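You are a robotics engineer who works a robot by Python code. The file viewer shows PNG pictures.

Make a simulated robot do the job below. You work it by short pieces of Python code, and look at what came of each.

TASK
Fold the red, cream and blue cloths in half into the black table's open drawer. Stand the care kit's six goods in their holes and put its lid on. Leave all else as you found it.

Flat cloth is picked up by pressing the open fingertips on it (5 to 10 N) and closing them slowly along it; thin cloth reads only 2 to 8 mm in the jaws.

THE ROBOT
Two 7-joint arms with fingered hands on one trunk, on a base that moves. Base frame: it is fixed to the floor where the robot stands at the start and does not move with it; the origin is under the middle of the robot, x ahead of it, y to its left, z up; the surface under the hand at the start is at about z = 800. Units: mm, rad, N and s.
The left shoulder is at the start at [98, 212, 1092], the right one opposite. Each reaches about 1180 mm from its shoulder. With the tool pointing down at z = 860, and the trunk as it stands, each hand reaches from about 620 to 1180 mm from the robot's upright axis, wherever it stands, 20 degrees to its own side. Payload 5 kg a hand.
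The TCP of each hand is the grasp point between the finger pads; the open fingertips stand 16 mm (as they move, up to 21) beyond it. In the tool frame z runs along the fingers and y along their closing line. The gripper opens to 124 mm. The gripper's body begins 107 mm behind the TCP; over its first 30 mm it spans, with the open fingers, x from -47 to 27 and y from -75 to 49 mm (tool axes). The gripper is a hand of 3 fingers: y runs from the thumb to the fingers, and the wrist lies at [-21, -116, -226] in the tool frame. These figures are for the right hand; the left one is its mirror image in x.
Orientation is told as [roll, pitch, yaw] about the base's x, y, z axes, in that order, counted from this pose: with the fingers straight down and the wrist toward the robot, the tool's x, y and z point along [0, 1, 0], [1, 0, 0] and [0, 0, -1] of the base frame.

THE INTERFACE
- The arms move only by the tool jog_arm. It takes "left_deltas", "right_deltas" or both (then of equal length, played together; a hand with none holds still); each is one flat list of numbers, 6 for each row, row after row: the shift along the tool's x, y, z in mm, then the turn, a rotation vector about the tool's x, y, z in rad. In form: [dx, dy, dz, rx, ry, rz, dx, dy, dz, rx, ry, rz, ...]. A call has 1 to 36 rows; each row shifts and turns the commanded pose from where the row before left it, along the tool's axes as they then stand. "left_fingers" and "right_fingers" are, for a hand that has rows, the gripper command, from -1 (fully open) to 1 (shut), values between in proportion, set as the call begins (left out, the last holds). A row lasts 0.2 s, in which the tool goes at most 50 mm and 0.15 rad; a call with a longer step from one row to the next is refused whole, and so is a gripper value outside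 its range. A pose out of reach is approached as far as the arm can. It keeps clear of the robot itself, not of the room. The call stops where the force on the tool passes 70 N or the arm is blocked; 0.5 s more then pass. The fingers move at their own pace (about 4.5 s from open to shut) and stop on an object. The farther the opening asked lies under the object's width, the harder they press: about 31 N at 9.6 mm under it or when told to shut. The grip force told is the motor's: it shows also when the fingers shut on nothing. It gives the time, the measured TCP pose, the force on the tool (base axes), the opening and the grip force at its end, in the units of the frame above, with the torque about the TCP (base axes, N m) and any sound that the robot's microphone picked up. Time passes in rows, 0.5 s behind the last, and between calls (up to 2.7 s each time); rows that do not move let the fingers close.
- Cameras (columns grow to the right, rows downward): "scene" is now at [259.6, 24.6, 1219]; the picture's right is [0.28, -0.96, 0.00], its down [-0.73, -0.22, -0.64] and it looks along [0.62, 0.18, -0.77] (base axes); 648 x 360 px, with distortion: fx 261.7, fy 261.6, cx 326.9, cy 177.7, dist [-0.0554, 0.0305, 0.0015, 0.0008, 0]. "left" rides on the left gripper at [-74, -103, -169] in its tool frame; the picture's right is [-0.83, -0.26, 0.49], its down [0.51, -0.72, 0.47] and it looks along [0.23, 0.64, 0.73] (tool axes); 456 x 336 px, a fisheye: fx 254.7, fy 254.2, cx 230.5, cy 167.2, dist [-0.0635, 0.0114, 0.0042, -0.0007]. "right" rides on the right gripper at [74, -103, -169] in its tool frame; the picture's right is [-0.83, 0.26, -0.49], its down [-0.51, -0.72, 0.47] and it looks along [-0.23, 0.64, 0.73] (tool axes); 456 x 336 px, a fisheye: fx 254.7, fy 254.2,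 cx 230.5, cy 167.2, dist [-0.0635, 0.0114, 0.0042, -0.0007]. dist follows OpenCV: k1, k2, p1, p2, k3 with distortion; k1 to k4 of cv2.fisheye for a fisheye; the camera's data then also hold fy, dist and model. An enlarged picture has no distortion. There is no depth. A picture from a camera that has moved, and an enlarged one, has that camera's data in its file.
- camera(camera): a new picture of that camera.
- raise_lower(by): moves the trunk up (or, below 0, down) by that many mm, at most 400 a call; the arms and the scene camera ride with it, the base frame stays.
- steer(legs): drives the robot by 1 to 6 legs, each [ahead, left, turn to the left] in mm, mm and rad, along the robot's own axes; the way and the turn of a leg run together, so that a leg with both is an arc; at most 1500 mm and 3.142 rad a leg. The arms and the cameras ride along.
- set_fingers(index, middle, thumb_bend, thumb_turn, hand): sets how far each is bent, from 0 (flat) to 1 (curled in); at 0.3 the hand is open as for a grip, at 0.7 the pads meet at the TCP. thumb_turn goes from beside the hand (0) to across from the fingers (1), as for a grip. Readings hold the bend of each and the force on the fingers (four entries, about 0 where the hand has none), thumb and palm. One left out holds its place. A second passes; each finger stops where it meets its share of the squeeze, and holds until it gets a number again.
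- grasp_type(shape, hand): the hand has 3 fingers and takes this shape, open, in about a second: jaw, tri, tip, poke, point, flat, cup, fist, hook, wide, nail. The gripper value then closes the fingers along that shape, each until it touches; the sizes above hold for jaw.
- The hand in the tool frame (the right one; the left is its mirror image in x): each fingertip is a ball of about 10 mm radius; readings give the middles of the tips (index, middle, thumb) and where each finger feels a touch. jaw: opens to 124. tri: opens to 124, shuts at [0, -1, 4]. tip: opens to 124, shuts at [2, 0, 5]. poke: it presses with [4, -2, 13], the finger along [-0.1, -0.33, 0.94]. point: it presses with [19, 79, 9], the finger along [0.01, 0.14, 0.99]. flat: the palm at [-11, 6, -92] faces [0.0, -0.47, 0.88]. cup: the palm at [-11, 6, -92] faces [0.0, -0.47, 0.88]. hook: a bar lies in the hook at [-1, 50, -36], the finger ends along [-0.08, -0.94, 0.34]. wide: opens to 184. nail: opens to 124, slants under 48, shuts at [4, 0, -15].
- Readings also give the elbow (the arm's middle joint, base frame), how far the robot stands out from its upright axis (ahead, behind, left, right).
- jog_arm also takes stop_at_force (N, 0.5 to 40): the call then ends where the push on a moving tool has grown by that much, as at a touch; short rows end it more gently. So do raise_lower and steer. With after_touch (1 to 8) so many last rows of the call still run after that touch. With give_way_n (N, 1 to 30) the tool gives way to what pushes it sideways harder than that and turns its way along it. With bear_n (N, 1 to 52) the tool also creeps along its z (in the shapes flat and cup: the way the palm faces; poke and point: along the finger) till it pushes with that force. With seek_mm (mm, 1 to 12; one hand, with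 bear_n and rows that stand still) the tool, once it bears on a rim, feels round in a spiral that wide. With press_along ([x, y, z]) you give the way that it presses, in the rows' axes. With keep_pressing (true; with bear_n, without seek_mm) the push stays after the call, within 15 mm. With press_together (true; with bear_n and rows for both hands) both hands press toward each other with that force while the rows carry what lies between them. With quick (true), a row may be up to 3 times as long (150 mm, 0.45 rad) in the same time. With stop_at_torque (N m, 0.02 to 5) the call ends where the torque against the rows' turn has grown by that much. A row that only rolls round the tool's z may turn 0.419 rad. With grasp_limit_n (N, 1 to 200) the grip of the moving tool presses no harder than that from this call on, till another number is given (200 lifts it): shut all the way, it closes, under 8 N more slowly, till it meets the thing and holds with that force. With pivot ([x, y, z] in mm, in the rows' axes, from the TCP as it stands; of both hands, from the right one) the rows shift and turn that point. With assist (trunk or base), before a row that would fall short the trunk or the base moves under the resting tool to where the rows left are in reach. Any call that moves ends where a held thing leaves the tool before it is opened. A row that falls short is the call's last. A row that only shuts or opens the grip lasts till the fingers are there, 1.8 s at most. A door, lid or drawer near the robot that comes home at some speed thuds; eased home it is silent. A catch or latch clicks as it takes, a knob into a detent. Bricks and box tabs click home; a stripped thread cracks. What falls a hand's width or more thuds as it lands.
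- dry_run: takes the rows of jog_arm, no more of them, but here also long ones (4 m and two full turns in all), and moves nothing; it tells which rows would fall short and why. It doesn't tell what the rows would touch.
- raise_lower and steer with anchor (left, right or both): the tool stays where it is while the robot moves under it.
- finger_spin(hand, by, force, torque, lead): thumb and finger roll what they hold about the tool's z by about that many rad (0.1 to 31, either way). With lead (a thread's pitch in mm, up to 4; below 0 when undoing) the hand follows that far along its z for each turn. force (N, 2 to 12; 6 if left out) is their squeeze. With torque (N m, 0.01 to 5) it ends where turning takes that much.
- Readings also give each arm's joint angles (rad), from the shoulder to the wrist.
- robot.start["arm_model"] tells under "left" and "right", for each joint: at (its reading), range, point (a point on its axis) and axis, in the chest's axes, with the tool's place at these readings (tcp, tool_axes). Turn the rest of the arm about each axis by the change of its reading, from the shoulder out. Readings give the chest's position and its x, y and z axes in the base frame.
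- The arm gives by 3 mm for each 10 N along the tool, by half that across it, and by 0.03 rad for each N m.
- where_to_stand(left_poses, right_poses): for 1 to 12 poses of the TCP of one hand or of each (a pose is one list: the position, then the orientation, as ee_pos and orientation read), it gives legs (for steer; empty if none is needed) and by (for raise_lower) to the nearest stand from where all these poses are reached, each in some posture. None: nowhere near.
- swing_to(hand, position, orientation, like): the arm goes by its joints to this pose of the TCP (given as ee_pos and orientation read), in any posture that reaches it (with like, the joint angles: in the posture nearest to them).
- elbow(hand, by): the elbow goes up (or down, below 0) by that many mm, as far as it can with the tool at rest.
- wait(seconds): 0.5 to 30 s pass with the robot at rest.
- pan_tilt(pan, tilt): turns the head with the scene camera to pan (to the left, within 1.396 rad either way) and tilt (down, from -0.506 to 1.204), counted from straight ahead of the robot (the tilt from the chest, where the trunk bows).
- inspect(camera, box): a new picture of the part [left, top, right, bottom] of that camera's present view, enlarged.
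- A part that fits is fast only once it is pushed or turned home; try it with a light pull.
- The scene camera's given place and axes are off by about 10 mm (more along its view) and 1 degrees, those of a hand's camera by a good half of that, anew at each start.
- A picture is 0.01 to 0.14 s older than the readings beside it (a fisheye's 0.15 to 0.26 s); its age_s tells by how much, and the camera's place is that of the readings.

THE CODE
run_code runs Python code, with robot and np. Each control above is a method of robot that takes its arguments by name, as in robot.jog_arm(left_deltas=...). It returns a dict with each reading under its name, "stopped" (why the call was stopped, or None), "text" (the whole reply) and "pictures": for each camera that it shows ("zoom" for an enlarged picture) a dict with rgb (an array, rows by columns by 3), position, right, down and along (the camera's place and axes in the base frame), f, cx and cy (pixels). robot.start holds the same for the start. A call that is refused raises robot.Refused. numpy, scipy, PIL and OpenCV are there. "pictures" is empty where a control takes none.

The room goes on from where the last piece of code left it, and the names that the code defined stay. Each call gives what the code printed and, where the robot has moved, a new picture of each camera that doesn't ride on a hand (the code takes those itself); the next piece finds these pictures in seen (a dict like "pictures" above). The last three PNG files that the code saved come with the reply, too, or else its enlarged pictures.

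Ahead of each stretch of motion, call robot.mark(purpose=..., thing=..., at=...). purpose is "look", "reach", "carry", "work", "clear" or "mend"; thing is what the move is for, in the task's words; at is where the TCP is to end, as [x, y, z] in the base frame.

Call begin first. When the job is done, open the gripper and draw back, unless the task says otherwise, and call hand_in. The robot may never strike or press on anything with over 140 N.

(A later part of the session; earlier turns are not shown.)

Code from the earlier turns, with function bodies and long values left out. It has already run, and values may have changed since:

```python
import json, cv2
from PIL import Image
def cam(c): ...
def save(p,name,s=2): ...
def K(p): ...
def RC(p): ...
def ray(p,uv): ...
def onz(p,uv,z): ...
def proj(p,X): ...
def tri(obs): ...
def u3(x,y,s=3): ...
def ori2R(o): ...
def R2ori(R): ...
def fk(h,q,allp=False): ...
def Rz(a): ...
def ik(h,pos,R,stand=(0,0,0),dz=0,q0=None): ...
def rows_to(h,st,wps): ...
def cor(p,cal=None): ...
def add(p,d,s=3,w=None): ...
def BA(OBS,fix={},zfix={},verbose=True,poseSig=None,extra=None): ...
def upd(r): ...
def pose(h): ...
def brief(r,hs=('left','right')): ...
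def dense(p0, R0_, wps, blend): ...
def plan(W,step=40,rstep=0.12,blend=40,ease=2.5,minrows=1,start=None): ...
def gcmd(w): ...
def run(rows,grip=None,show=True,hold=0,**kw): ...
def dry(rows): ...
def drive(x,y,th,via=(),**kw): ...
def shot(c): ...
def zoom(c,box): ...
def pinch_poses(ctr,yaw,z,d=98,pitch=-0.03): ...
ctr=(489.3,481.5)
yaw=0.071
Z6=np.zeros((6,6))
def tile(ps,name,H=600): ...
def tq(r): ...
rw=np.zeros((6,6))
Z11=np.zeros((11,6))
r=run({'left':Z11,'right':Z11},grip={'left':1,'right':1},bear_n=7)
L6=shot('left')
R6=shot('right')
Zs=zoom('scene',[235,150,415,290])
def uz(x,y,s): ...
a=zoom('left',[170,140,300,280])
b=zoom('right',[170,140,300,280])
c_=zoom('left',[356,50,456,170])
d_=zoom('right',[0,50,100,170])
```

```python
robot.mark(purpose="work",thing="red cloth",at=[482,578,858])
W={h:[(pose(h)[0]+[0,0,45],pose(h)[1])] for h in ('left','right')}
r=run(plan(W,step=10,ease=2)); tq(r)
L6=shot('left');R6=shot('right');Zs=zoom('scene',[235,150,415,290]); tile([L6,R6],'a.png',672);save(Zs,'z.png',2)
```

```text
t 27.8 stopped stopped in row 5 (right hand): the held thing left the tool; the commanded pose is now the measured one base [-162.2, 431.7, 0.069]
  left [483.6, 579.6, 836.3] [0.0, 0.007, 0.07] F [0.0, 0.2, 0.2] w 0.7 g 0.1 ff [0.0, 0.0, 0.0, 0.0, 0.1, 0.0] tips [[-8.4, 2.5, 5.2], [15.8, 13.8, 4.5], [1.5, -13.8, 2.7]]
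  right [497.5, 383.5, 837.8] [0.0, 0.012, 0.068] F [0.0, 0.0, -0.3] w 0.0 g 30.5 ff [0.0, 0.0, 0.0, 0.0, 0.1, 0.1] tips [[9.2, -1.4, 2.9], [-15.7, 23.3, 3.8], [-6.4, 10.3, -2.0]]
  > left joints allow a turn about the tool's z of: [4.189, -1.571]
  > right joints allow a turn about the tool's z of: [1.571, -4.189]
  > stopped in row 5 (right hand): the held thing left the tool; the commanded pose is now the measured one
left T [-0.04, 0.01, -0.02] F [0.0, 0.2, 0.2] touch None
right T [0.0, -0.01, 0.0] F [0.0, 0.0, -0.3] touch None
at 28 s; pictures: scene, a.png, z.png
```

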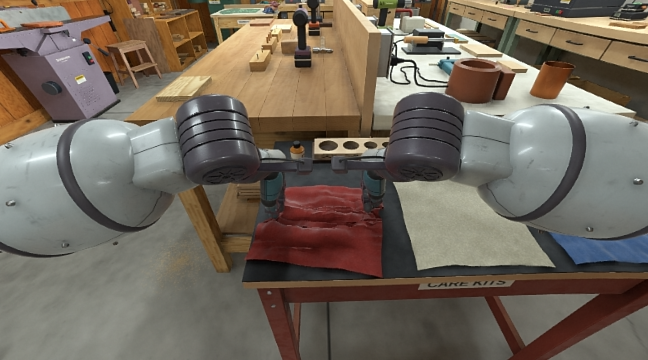

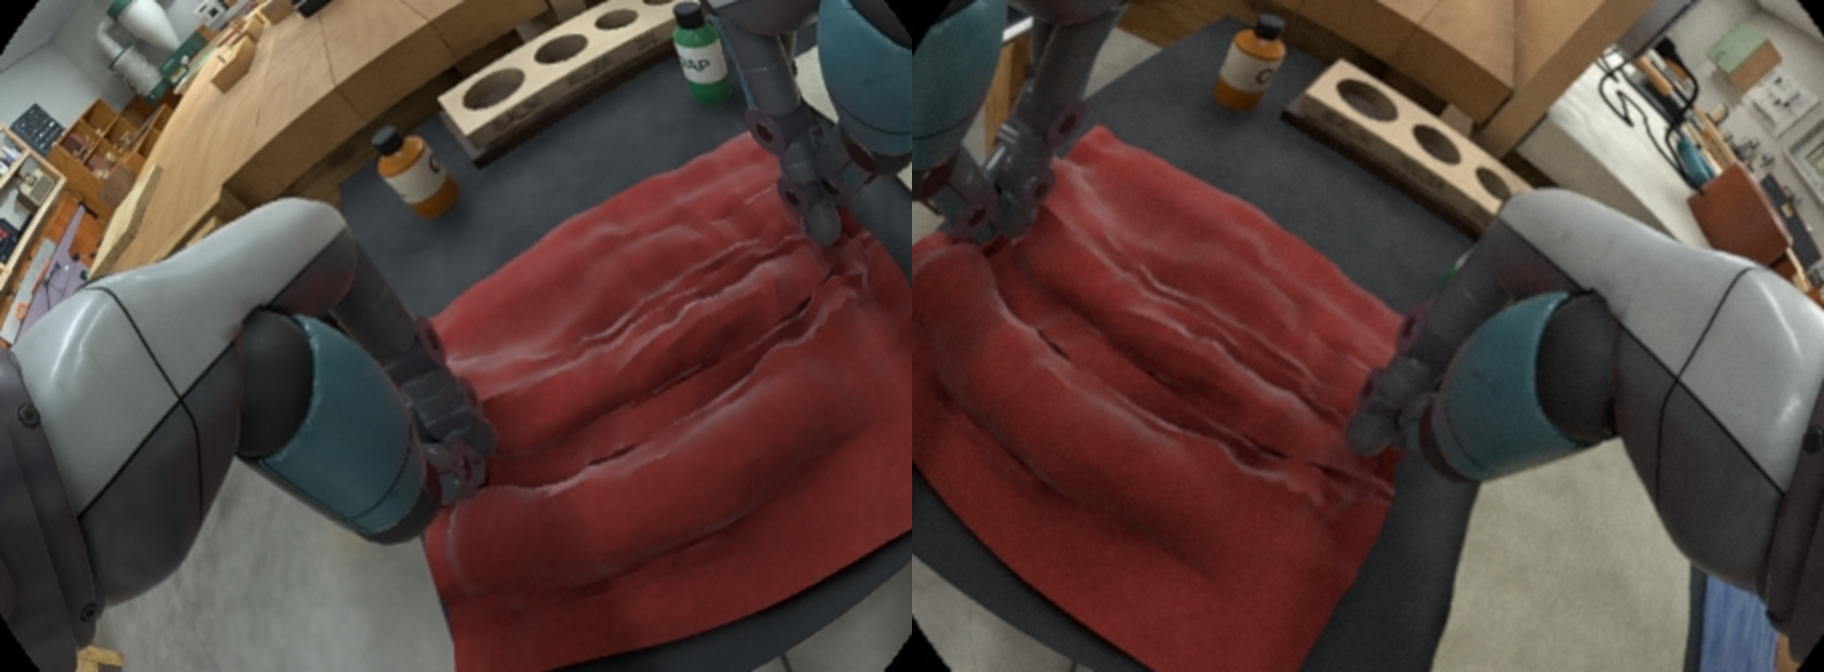

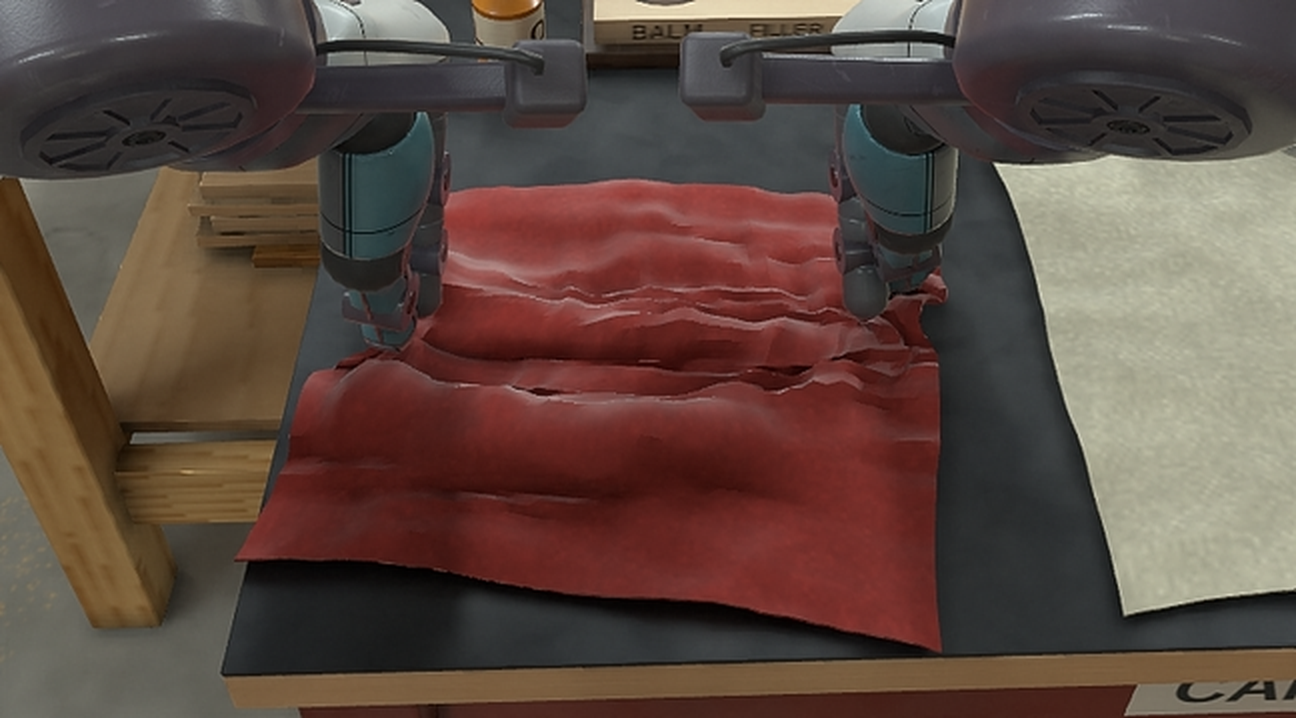

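```python
print(r['text'])
a=zoom('left',[170,140,300,280]);b=zoom('right',[170,140,300,280]);c_=zoom('left',[356,50,456,170]);d_=zoom('right',[0,50,100,170])
tile([a,b],'a.png');tile([c_,d_],'b.png')
tile([zoom('scene',[250,195,305,240]),zoom('scene',[340,185,395,230])],'c2.png')
```

```text
clock: 27.8
left_ee_pos: [483.6, 579.6, 836.3]
left_orientation: [0.0, 0.007, 0.07]
left_ft_force: [0.0, 0.2, 0.2]
left_ft_torque: [-0.04, 0.01, -0.02]
left_gripper_width: 0.7
left_grip_force: 0.1
left_shape: jaw
left_bend: [0.7, 0.68, 0.68, 1.0]
left_finger forces: [0.0, 0.0, 0.0, 0.0, 0.1, 0.0]
left_fingertips: [[-8.4, 2.5, 5.2], [15.8, 13.8, 4.5], [1.5, -13.8, 2.7]]
left_joint angles: [1.77, 0.822, -1.164, 2.281, 0.775, -1.662, 1.274]
left_elbow: [224.7, 999.1, 960.0]
right_ee_pos: [497.5, 383.5, 837.8]
right_orientation: [0.0, 0.012, 0.068]
right_ft_force: [0.0, 0.0, -0.3]
right_ft_torque: [0.0, -0.01, 0.0]
right_gripper_width: 0.0
right_grip_force: 30.5
right_shape: jaw
right_bend: [0.72, 0.63, 0.7, 1.0]
right_finger forces: [0.0, 0.0, 0.0, 0.0, 0.1, 0.1]
right_fingertips: [[9.2, -1.4, 2.9], [-15.7, 23.3, 3.8], [-6.4, 10.3, -2.0]]
right_joint angles: [1.895, 0.824, -1.302, 2.271, 0.819, -1.606, 1.342]
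right_elbow: [308.9, -77.2, 997.0]
left joints allow a turn about the tool's z of: [4.189, -1.571]
right joints allow a turn about the tool's z of: [1.571, -4.189]
trunk travel left (down, up): [-281.0, 282.0]
robot x, y, heading: [-162.2, 431.7, 0.069]
stands out: [730.0, 300.0, 630.0, 620.0]
chest position: [-79.3, 438.2, 1103.9]
chest axes: [[0.8087, 0.0531, -0.5859], [-0.0655, 0.9978, 0.0], [0.5846, 0.0384, 0.8104]]
head pan, tilt: [0.002, 0.7]
stopped in row 5 (right hand): the held thing left the tool; the commanded pose is now the measured one
at 28 s; pictures: a.png, b.png
```

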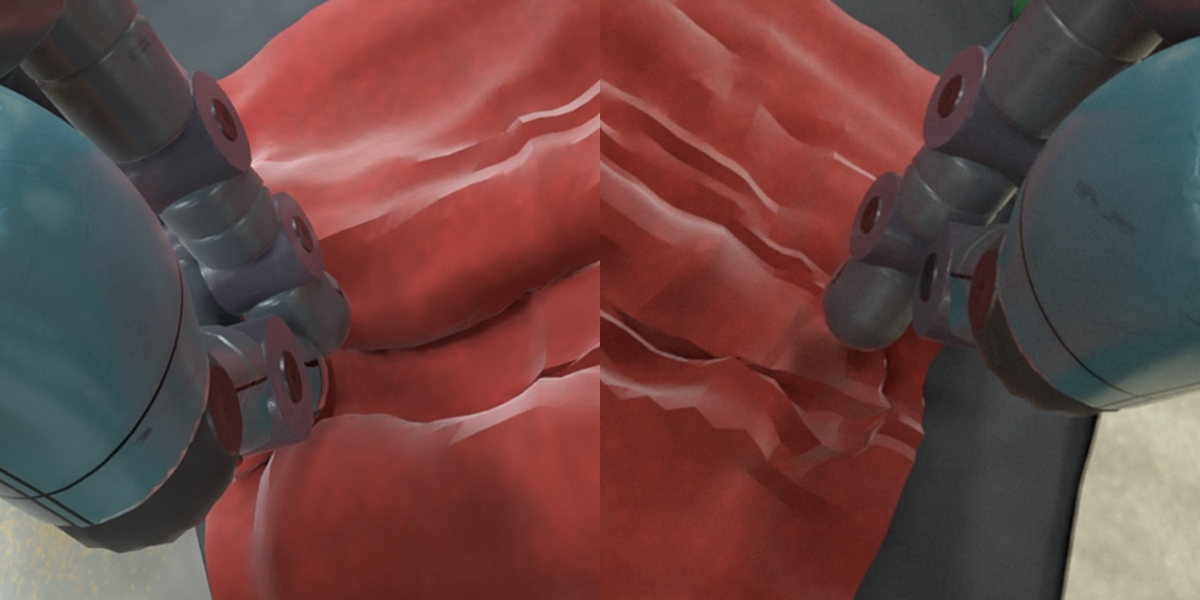

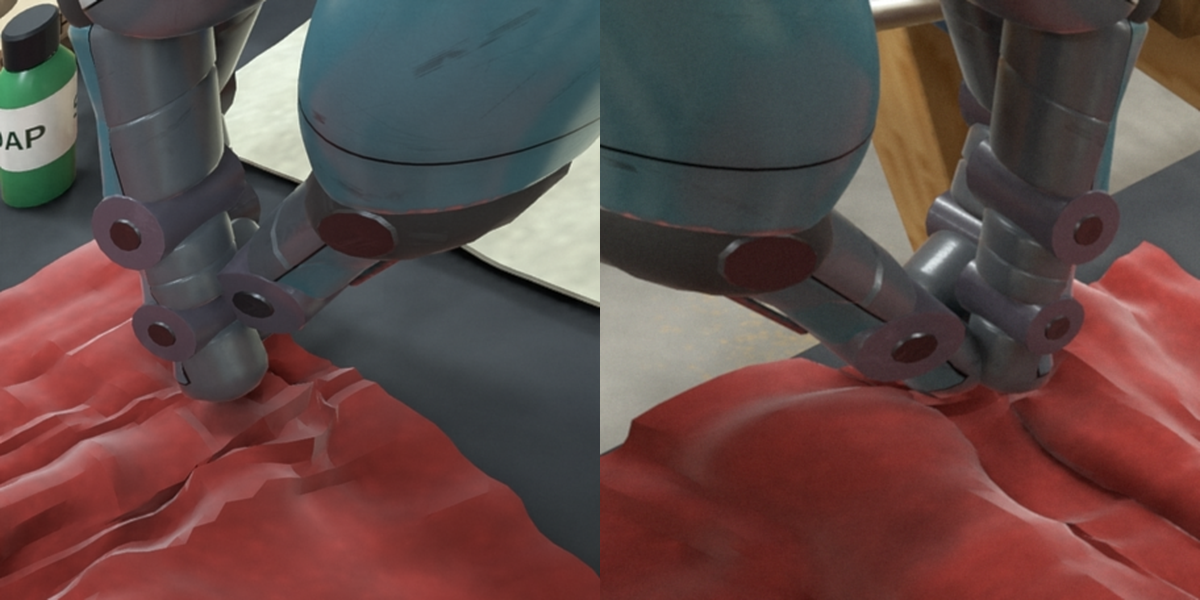

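```python
def ortho(p,c,yaw,z,hx,hy,res=1.0):
    # top view on plane z: up = table x, left = table y
    e1=np.array([np.cos(yaw),np.sin(yaw),0]);e2=np.array([-np.sin(yaw),np.cos(yaw),0])
    a=np.arange(hx,-hx-1e-6,-res);b=np.arange(hy,-hy-1e-6,-res)
    X=np.array([c[0],c[1],z])+a[:,None,None]*e1+b[None,:,None]*e2
    q=cor(p); uv=proj(q,X.reshape(-1,3)).reshape(len(a),len(b),2).astype(np.float32)
    im=cv2.remap(p['rgb'],uv[...,0],uv[...,1],cv2.INTER_CUBIC)
    im[((X-q['position'])@q['along'])<=0]=0
    return im
ZL=zoom('left',[190,30,456,300]);ZR=zoom('right',[0,30,266,300])
zs=np.arange(792,836,2.)
def prep(im):
    g=im.astype(np.float32)[...,0]+0.0; g=np.log(g+10); return cv2.GaussianBlur(g,(0,0),1)-cv2.GaussianBlur(g,(0,0),6)
sc=[]
for z in zs:
    A=prep(ortho(ZL,ctr,yaw,z,140,150));B=prep(ortho(ZR,ctr,yaw,z,140,150));C=prep(ortho(Zs,ctr,yaw,z,140,150))
    bl=lambda x:cv2.GaussianBlur(x,(0,0),7)
    n=lambda A,B: bl(A*B)/np.sqrt(bl(A*A)*bl(B*B)+1e-9)
    sc.append(n(A,B)+n(A,C)+n(B,C))
sc=np.array(sc);H=zs[sc.argmax(0)]
import matplotlib; matplotlib.use('Agg'); import matplotlib.pyplot as plt
fig,ax=plt.subplots(1,3,figsize=(19,6.5)); ext=[150,-150,-140,140]
ax[0].imshow(ortho(ZR,ctr,yaw,802,140,150),extent=ext);ax[1].imshow(ortho(Zs,ctr,yaw,802,140,150),extent=ext); m=ax[2].imshow(np.where(sc.max(0)>1.0,H,np.nan),extent=ext,cmap='turbo');plt.colorbar(m);plt.tight_layout();plt.savefig('h.png');plt.close()
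```

```text
Traceback (most recent call last):
  File "code22", line 22, in <module>
    import matplotlib; matplotlib.use('Agg'); import matplotlib.pyplot as plt
    ^^^^^^^^^^^^^^^^^
ModuleNotFoundError: No module named 'matplotlib'
at 28 s; pictures: 076_zoom.png, 077_zoom.png
```

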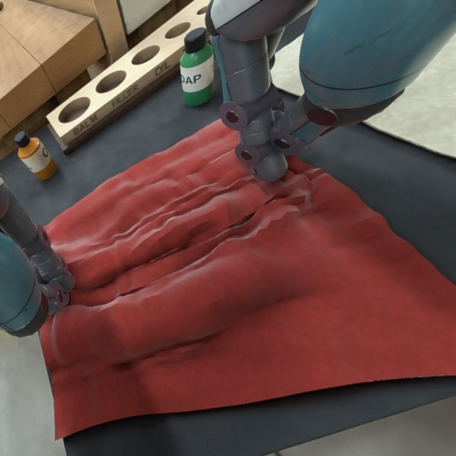

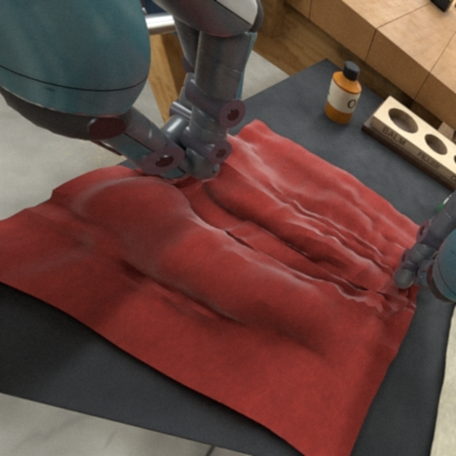

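```python
def grid(im,hx,hy,s,step=50):
    im=cv2.resize(np.ascontiguousarray(im),None,fx=s,fy=s,interpolation=cv2.INTER_CUBIC)
    for v in range(-int(hx//step)*step,int(hx)+1,step):
        y=int((hx-v+.5)*im.shape[0]/(2*hx+1)); cv2.line(im,(0,y),(12,y),(255,255,0),1); cv2.putText(im,str(v),(14,y+4),0,.4,(255,255,0),1)
        for w in range(-int(hy//step)*step,int(hy)+1,step):
            x=int((hy-w+.5)*im.shape[1]/(2*hy+1)); cv2.drawMarker(im,(x,y),(255,255,0),cv2.MARKER_CROSS,5,1)
    for w in range(-int(hy//step)*step,int(hy)+1,step):
        x=int((hy-w+.5)*im.shape[1]/(2*hy+1)); cv2.putText(im,str(w),(x-10,12),0,.4,(255,255,0),1)
    return im
hm=cv2.applyColorMap(((H-792)/44*255).astype(np.uint8),cv2.COLORMAP_TURBO)[...,::-1].copy(); hm[sc.max(0)<1.0]=0
Image.fromarray(np.hstack([grid(x,140,150,2) for x in (ortho(ZR,ctr,yaw,802,140,150),ortho(Zs,ctr,yaw,802,140,150),hm)])).save('h.png')
for xx in range(100,-101,-10): print(xx,[int(H[140-xx,150-yy]) if sc.max(0)[140-xx,150-yy]>1 else 0 for yy in range(110,-111,-20)])
```

```text
100 [0, 796, 792, 792, 792, 792, 792, 792, 792, 792, 0, 0]
90 [0, 0, 792, 792, 792, 792, 792, 792, 792, 792, 0, 0]
80 [0, 0, 794, 796, 792, 792, 792, 792, 792, 792, 0, 0]
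70 [0, 0, 792, 802, 792, 794, 792, 792, 798, 802, 0, 0]
60 [0, 0, 796, 796, 796, 798, 794, 792, 794, 796, 0, 0]
50 [0, 0, 802, 800, 798, 798, 796, 794, 794, 800, 0, 0]
40 [0, 0, 808, 804, 800, 798, 798, 796, 796, 794, 0, 0]
30 [0, 0, 810, 804, 800, 800, 800, 798, 796, 794, 0, 0]
20 [0, 834, 810, 804, 802, 804, 804, 800, 798, 796, 0, 0]
10 [834, 804, 806, 802, 802, 808, 808, 802, 800, 800, 0, 822]
0 [0, 806, 806, 802, 802, 802, 804, 804, 804, 806, 808, 822]
-10 [0, 808, 806, 804, 802, 804, 804, 806, 804, 806, 810, 824]
-20 [808, 808, 808, 806, 806, 804, 804, 808, 804, 808, 810, 818]
-30 [812, 808, 812, 806, 806, 804, 804, 808, 806, 810, 804, 818]
-40 [820, 810, 814, 806, 808, 808, 810, 810, 806, 810, 804, 816]
-50 [806, 810, 818, 808, 812, 834, 814, 816, 810, 812, 810, 816]
-60 [806, 808, 808, 808, 810, 822, 818, 806, 802, 810, 814, 814]
-70 [804, 808, 808, 808, 810, 812, 812, 806, 804, 806, 814, 812]
-80 [804, 806, 808, 808, 808, 810, 810, 806, 804, 804, 814, 812]
-90 [804, 804, 804, 804, 806, 808, 806, 806, 804, 802, 812, 812]
-100 [804, 804, 804, 804, 802, 804, 806, 806, 804, 802, 810, 812]
at 28 s; pictures: h.png
```

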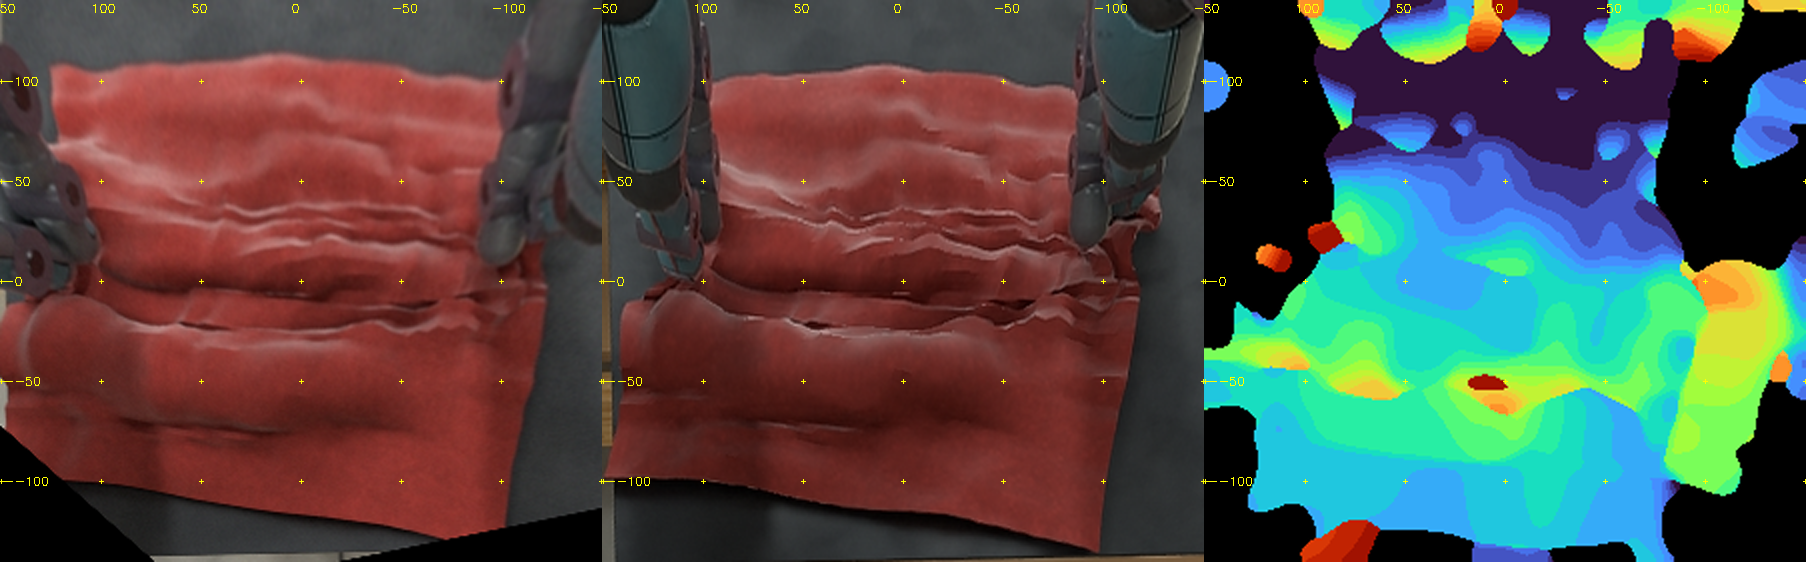

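```python
robot.mark(purpose="mend",thing="red cloth",at=[483,579,866])
W={'left':[(pose('left')[0]+[0,0,30],pose('left')[1])],'right':[(pose('right')[0]+[0,0,0.01],pose('right')[1])]}
r=run(plan(W,step=8,ease=2),grip={'right':gcmd(56)}); tq(r)
ZL=zoom('left',[190,30,456,300]);ZR=zoom('right',[0,30,266,300]);Zs=zoom('scene',[235,150,415,290]); tile([ZL,ZR],'a.png',800);save(Zs,'z.png',2)
```

```text
t 29.5 stopped None base [-162.2, 431.7, 0.069]
  left [483.6, 579.7, 865.9] [0.002, 0.009, 0.07] F [0.2, 0.1, 0.0] w 0.0 g 3.6 ff [0.1, 0.0, 0.0, 0.0, 0.1, 0.0] tips [[-9.1, 2.2, 5.7], [14.8, 8.1, 4.6], [1.3, -11.3, 4.3]]
  right [497.6, 383.5, 837.7] [0.0, 0.012, 0.068] F [0.1, 0.0, -0.2] w 57.0 g 0.2 ff [0.0, 0.0, 0.0, 0.0, 0.0, 0.0] tips [[8.8, 38.4, 4.6], [-16.3, 37.6, 5.1], [0.0, -39.3, 3.0]]
  > left joints allow a turn about the tool's z of: [4.189, -1.571]
  > right joints allow a turn about the tool's z of: [0.698, -4.189]
left T [-0.02, 0.03, 0.0] F [0.2, 0.1, 0.0] touch None
right T [0.01, -0.01, 0.0] F [0.1, 0.0, -0.2] touch None
at 30 s; pictures: scene, a.png, z.png
```

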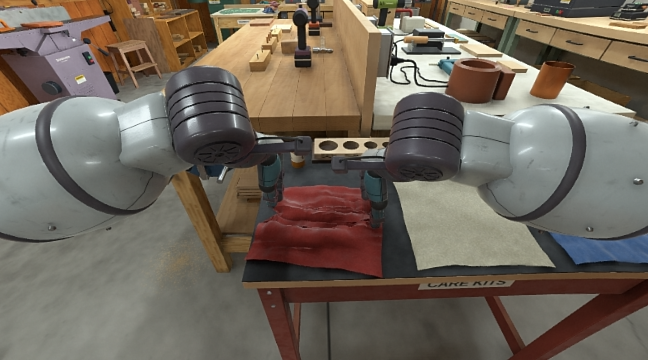

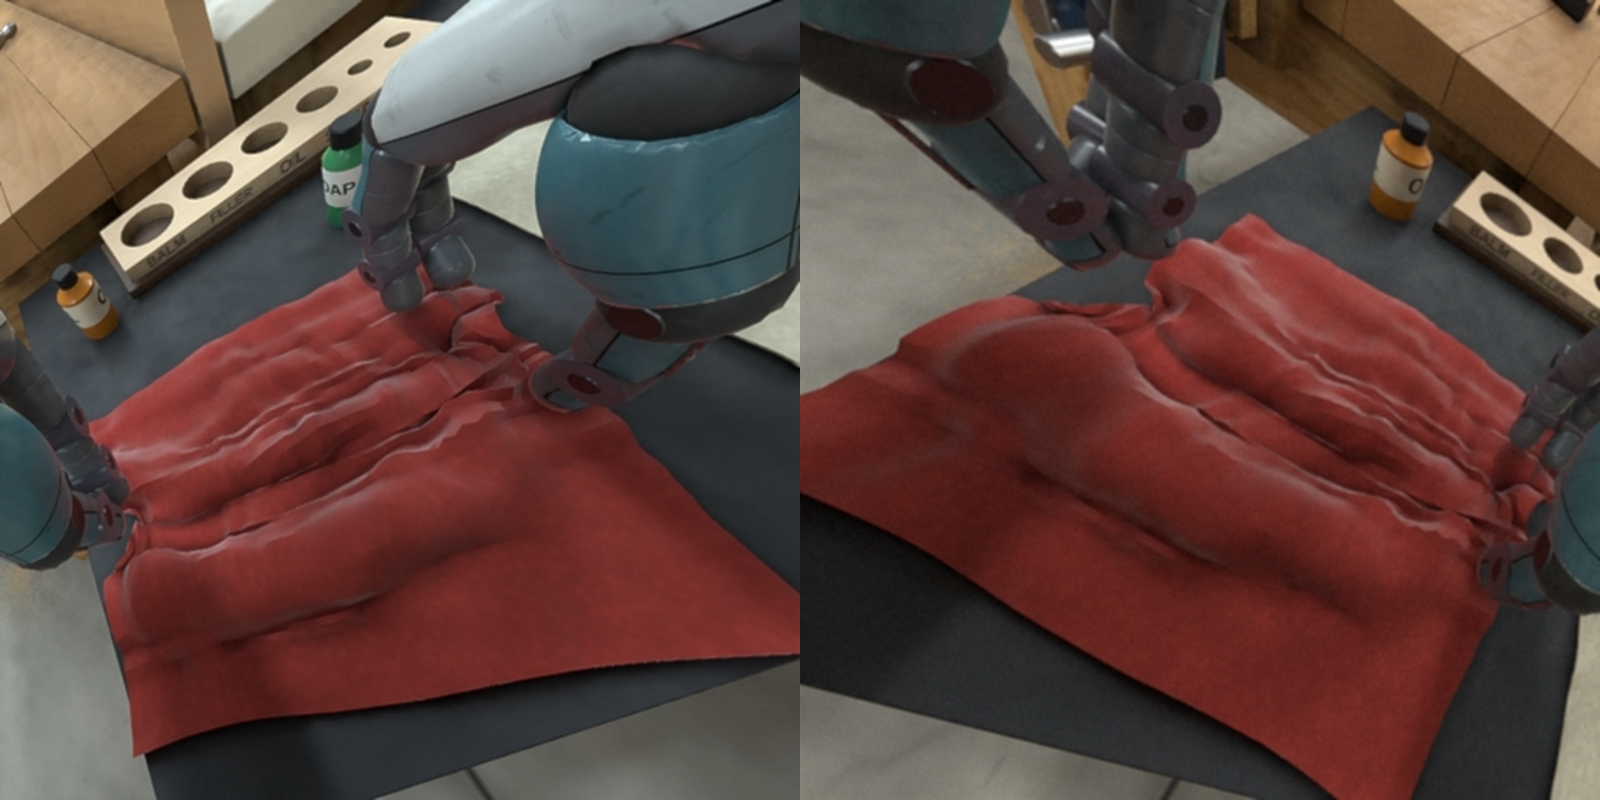

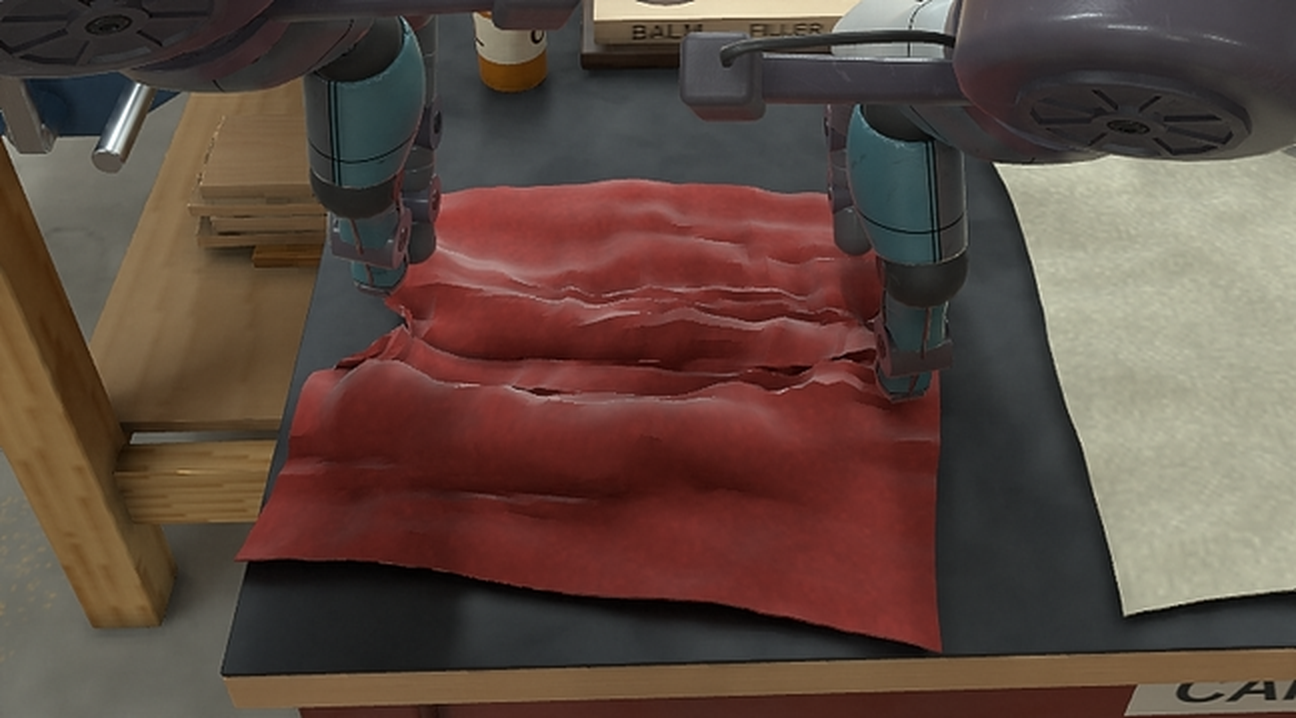

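```python
a=zoom('right',[10,110,110,190]);b=zoom('scene',[265,190,325,238]);c_=zoom('left',[340,110,440,190]);d_=zoom('right',[180,130,290,260])
tile([a,b],'a.png',700);tile([c_,d_],'b.png',700)
Image.fromarray(np.hstack([grid(ortho(p,ctr,yaw,802,150,170),150,170,1.9) for p in (ZR,Zs,ZL)])).save('h.png')
```

```text
at 31 s; pictures: a.png, b.png, h.png
```

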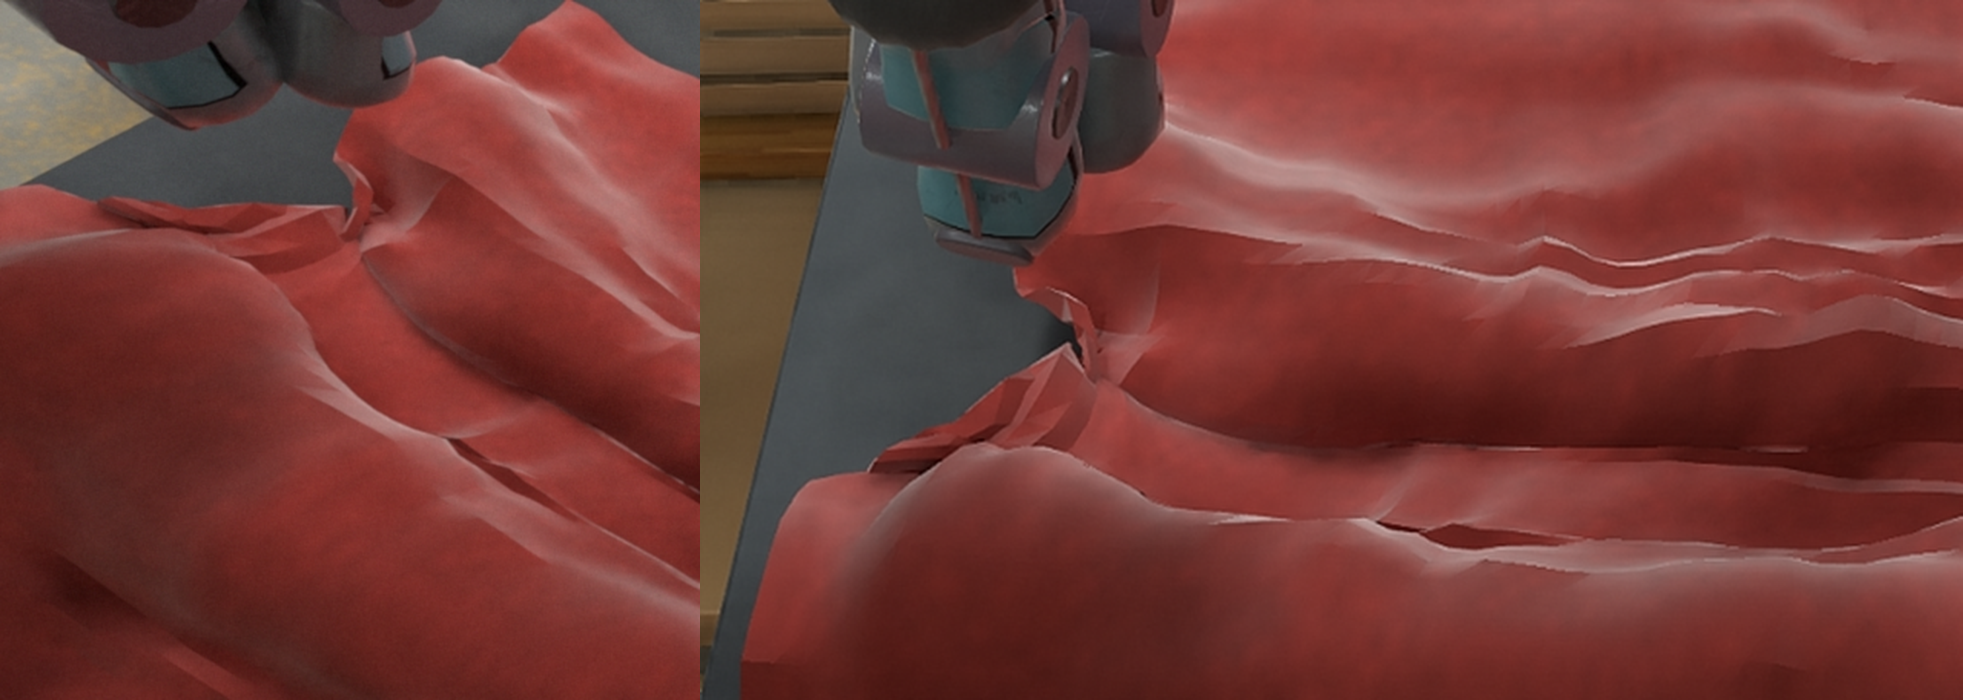

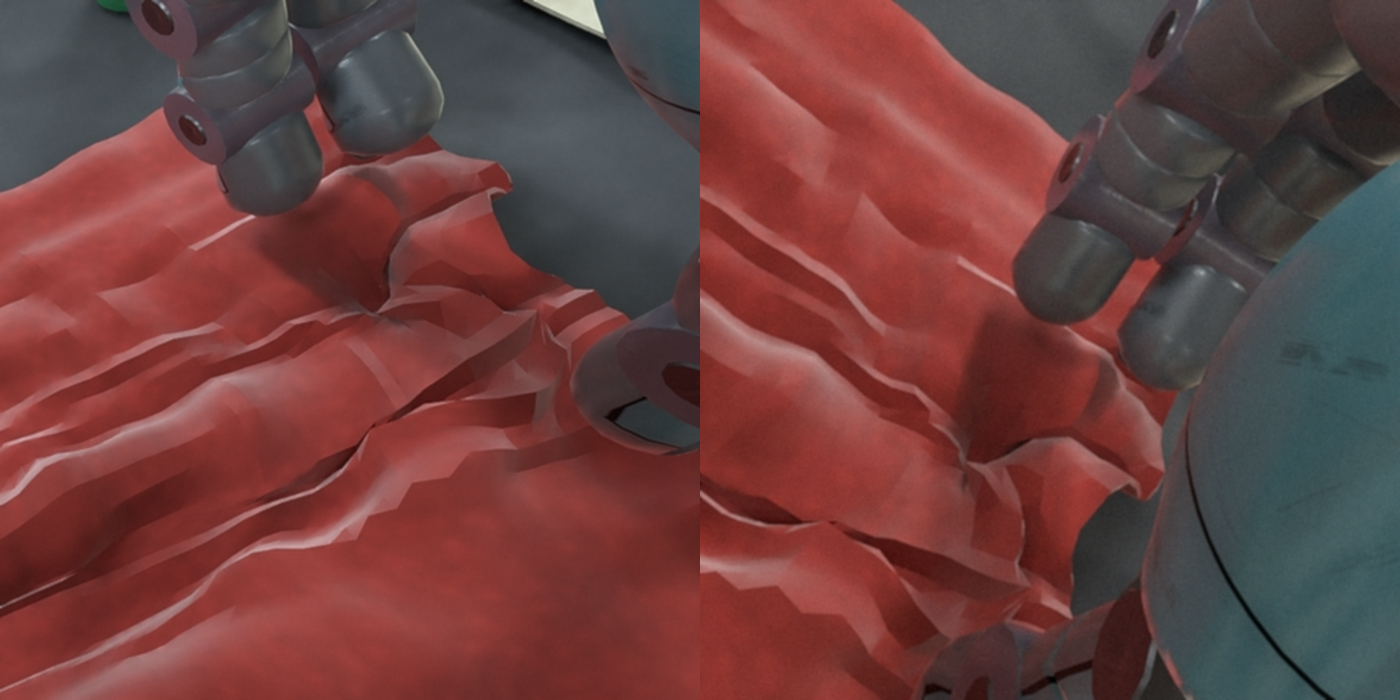

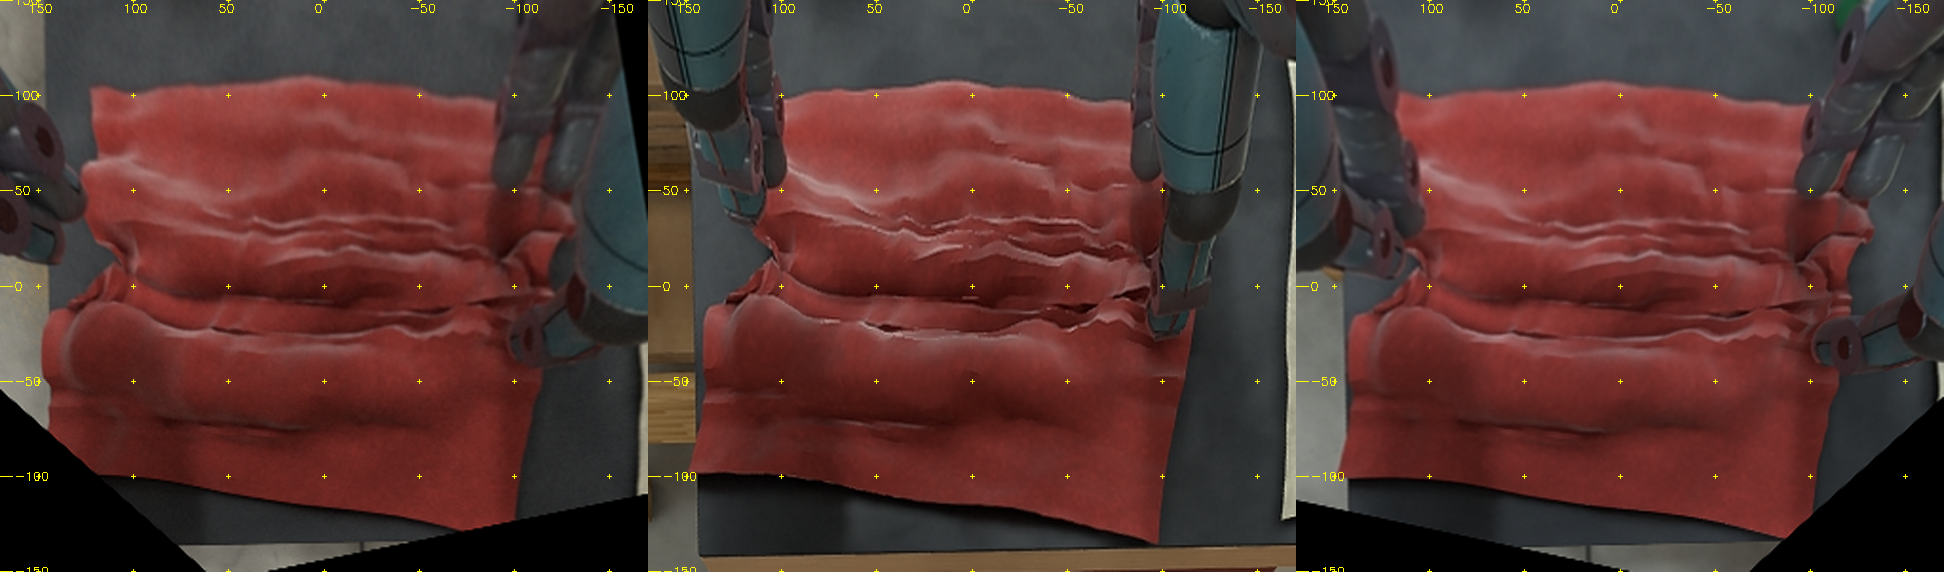

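```python
def loc(c,yaw,x,y,z): return np.array([c[0]+x*np.cos(yaw)-y*np.sin(yaw),c[1]+x*np.sin(yaw)+y*np.cos(yaw),z])
def bal(r,hs=('left','right')):
    o={}
    for h in hs:
        F=np.array(r[h+'_ft_force']);T=np.array(r[h+'_ft_torque']);R=pose(h)[1];Ft=R.T@F;Tt=R.T@T
        # contact assumed 15 mm beyond the TCP: T = r x F
        yc=(Tt[0]*1000+15*Ft[1])/Ft[2]; xc=(15*Ft[0]-Tt[1]*1000)/Ft[2]; o[h]=yc
        print(h,'Fz %.1f centre of press y %.0f x %.0f'%(F[2],yc,xc),'touch',r.get(h+'_touch'))
    return o
robot.mark(purpose="mend",thing="red cloth",at=[float(x) for x in loc(ctr,yaw,0,100,813)])
W={'left':[(loc(ctr,yaw,0,100,821),ori2R([0,0.003,yaw-0.03]))],'right':[(loc(ctr,yaw,-16,-95,824),ori2R([0,-0.004,yaw-0.03]))]}
r=run(plan(W,step=8,ease=2,minrows=8),grip={'left':gcmd(47),'right':gcmd(69)},show=False)
r=run({'left':Z6,'right':Z6},bear_n=5); bal(r)
ZL=zoom('left',[170,30,456,300]);ZR=zoom('right',[0,30,286,300]); tile([ZL,ZR],'a.png',800)
```

```text
t 34.2 stopped None base [-162.2, 431.7, 0.069]
  left [481.9, 581.4, 813.3] [0.002, -0.002, 0.042] F [-0.2, 0.2, 4.7] w 47.4 g 0.0 ff [0.1, 0.0, 0.0, 0.0, 0.1, 0.0] tips [[-8.0, 32.7, 4.7], [15.2, 33.6, 4.9], [0.1, -34.4, 2.7]]
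  right [480.0, 385.6, 816.2] [0.004, -0.005, 0.042] F [0.8, -0.3, 5.8] w 67.0 g 0.1 ff [0.0, 0.0, 0.0, 0.1, 0.0, 0.0] tips [[9.0, 43.3, 5.0], [-15.9, 44.3, 4.2], [0.3, -45.8, 3.5]]
  > left joints allow a turn about the tool's z of: [4.189, -1.571]
  > right joints allow a turn about the tool's z of: [1.396, -4.363]
left Fz 4.7 centre of press y 32 x -17 touch None
right Fz 5.8 centre of press y -20 x -5 touch None
at 34 s; pictures: scene, a.png
```

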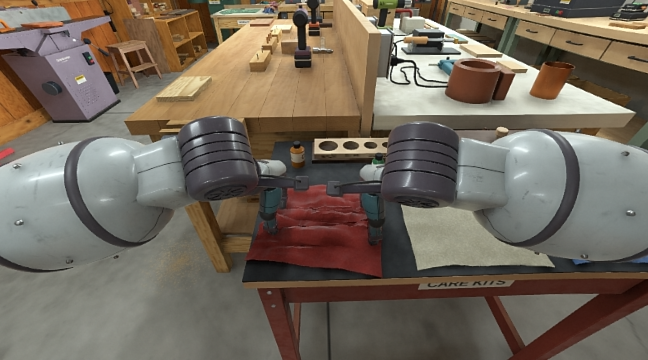

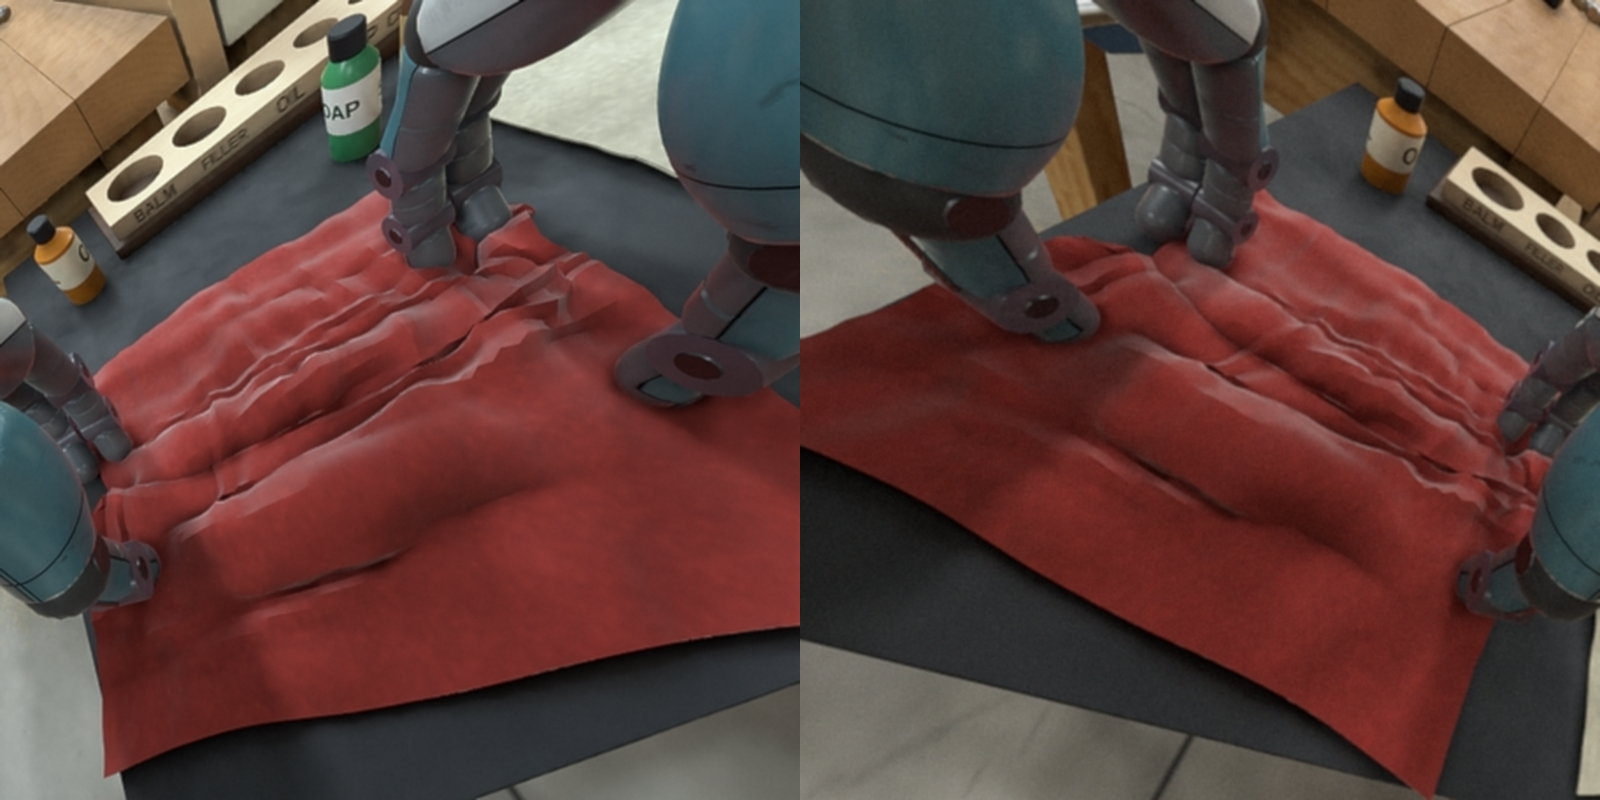

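```python
def tilt_rows(dp,dr=0,n=4):
    rw=np.zeros((n,6)); rw[:2,3]=dp/2; rw[:2,4]=dr/2; rw[:2,1]=dp*15/2; rw[:2,0]=-dr*15/2; return rw
r=run({'left':tilt_rows(-0.014),'right':tilt_rows(0.004)},bear_n=6); bal(r)
```

```text
t 35.3 stopped None base [-162.2, 431.7, 0.069]
  left [481.4, 581.1, 813.7] [0.002, -0.011, 0.042] F [-0.8, 1.1, 8.0] w 45.1 g 0.0 ff [0.1, 0.1, 0.0, 0.0, 0.5, 0.1] tips [[-8.8, 32.7, 4.9], [15.2, 33.6, 4.9], [0.7, -33.4, 4.2]]
  right [479.7, 385.5, 816.4] [0.0, -0.005, 0.042] F [0.8, 0.1, 5.6] w 68.1 g 0.0 ff [0.0, 0.0, 0.0, 0.1, 0.0, 0.1] tips [[9.0, 43.3, 5.0], [-16.0, 44.3, 4.5], [0.3, -45.8, 3.5]]
  > left joints allow a turn about the tool's z of: [4.189, -1.571]
  > right joints allow a turn about the tool's z of: [1.396, -4.363]
left Fz 8.0 centre of press y -37 x -9 touch [None, None, [-4.0, -39.6, 17.1]]
right Fz 5.6 centre of press y 22 x -14 touch None
at 35 s; pictures: scene
```

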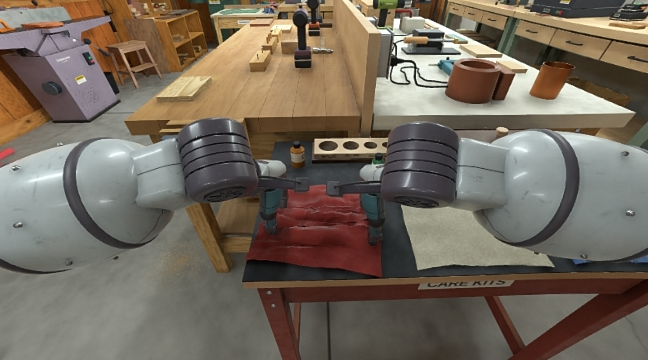

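```python
r=run({'left':tilt_rows(0.005,n=10),'right':tilt_rows(-0.002,n=10)},grip={'left':gcmd(92),'right':gcmd(96)},bear_n=6); bal(r)
ZL=zoom('left',[170,30,456,300]);ZR=zoom('right',[0,30,286,300]);Zs=zoom('scene',[235,150,415,290]); tile([ZL,ZR],'a.png',800)
Image.fromarray(np.hstack([grid(ortho(p,ctr,yaw,802,160,170),160,170,1.9) for p in (ZR,Zs,ZL)])).save('h.png')
```

```text
t 37.8 stopped None base [-162.1, 431.7, 0.069]
  left [481.1, 581.0, 812.5] [0.002, -0.005, 0.042] F [-1.5, -0.2, 4.0] w 86.2 g 1.1 ff [0.0, 0.1, 0.0, 0.0, 0.0, 0.0] tips [[-8.0, 49.8, 4.8], [15.8, 48.8, 5.6], [-0.3, -57.7, 4.8]]
  right [480.8, 385.5, 815.7] [0.002, -0.009, 0.044] F [2.4, 0.3, 6.4] w 87.0 g 0.9 ff [0.0, 0.1, 0.1, 0.0, 0.8, 0.1] tips [[8.7, 48.3, 4.9], [-14.4, 58.0, 4.1], [0.3, -52.0, 4.4]]
  > left joints allow a turn about the tool's z of: [4.189, -1.571]
  > right joints allow a turn about the tool's z of: [1.396, -4.363]
left Fz 4.0 centre of press y -39 x 7 touch None
right Fz 6.4 centre of press y 25 x -5 touch [None, None, [5.5, -59.2, 16.1]]
at 38 s; pictures: scene, a.png, h.png
```

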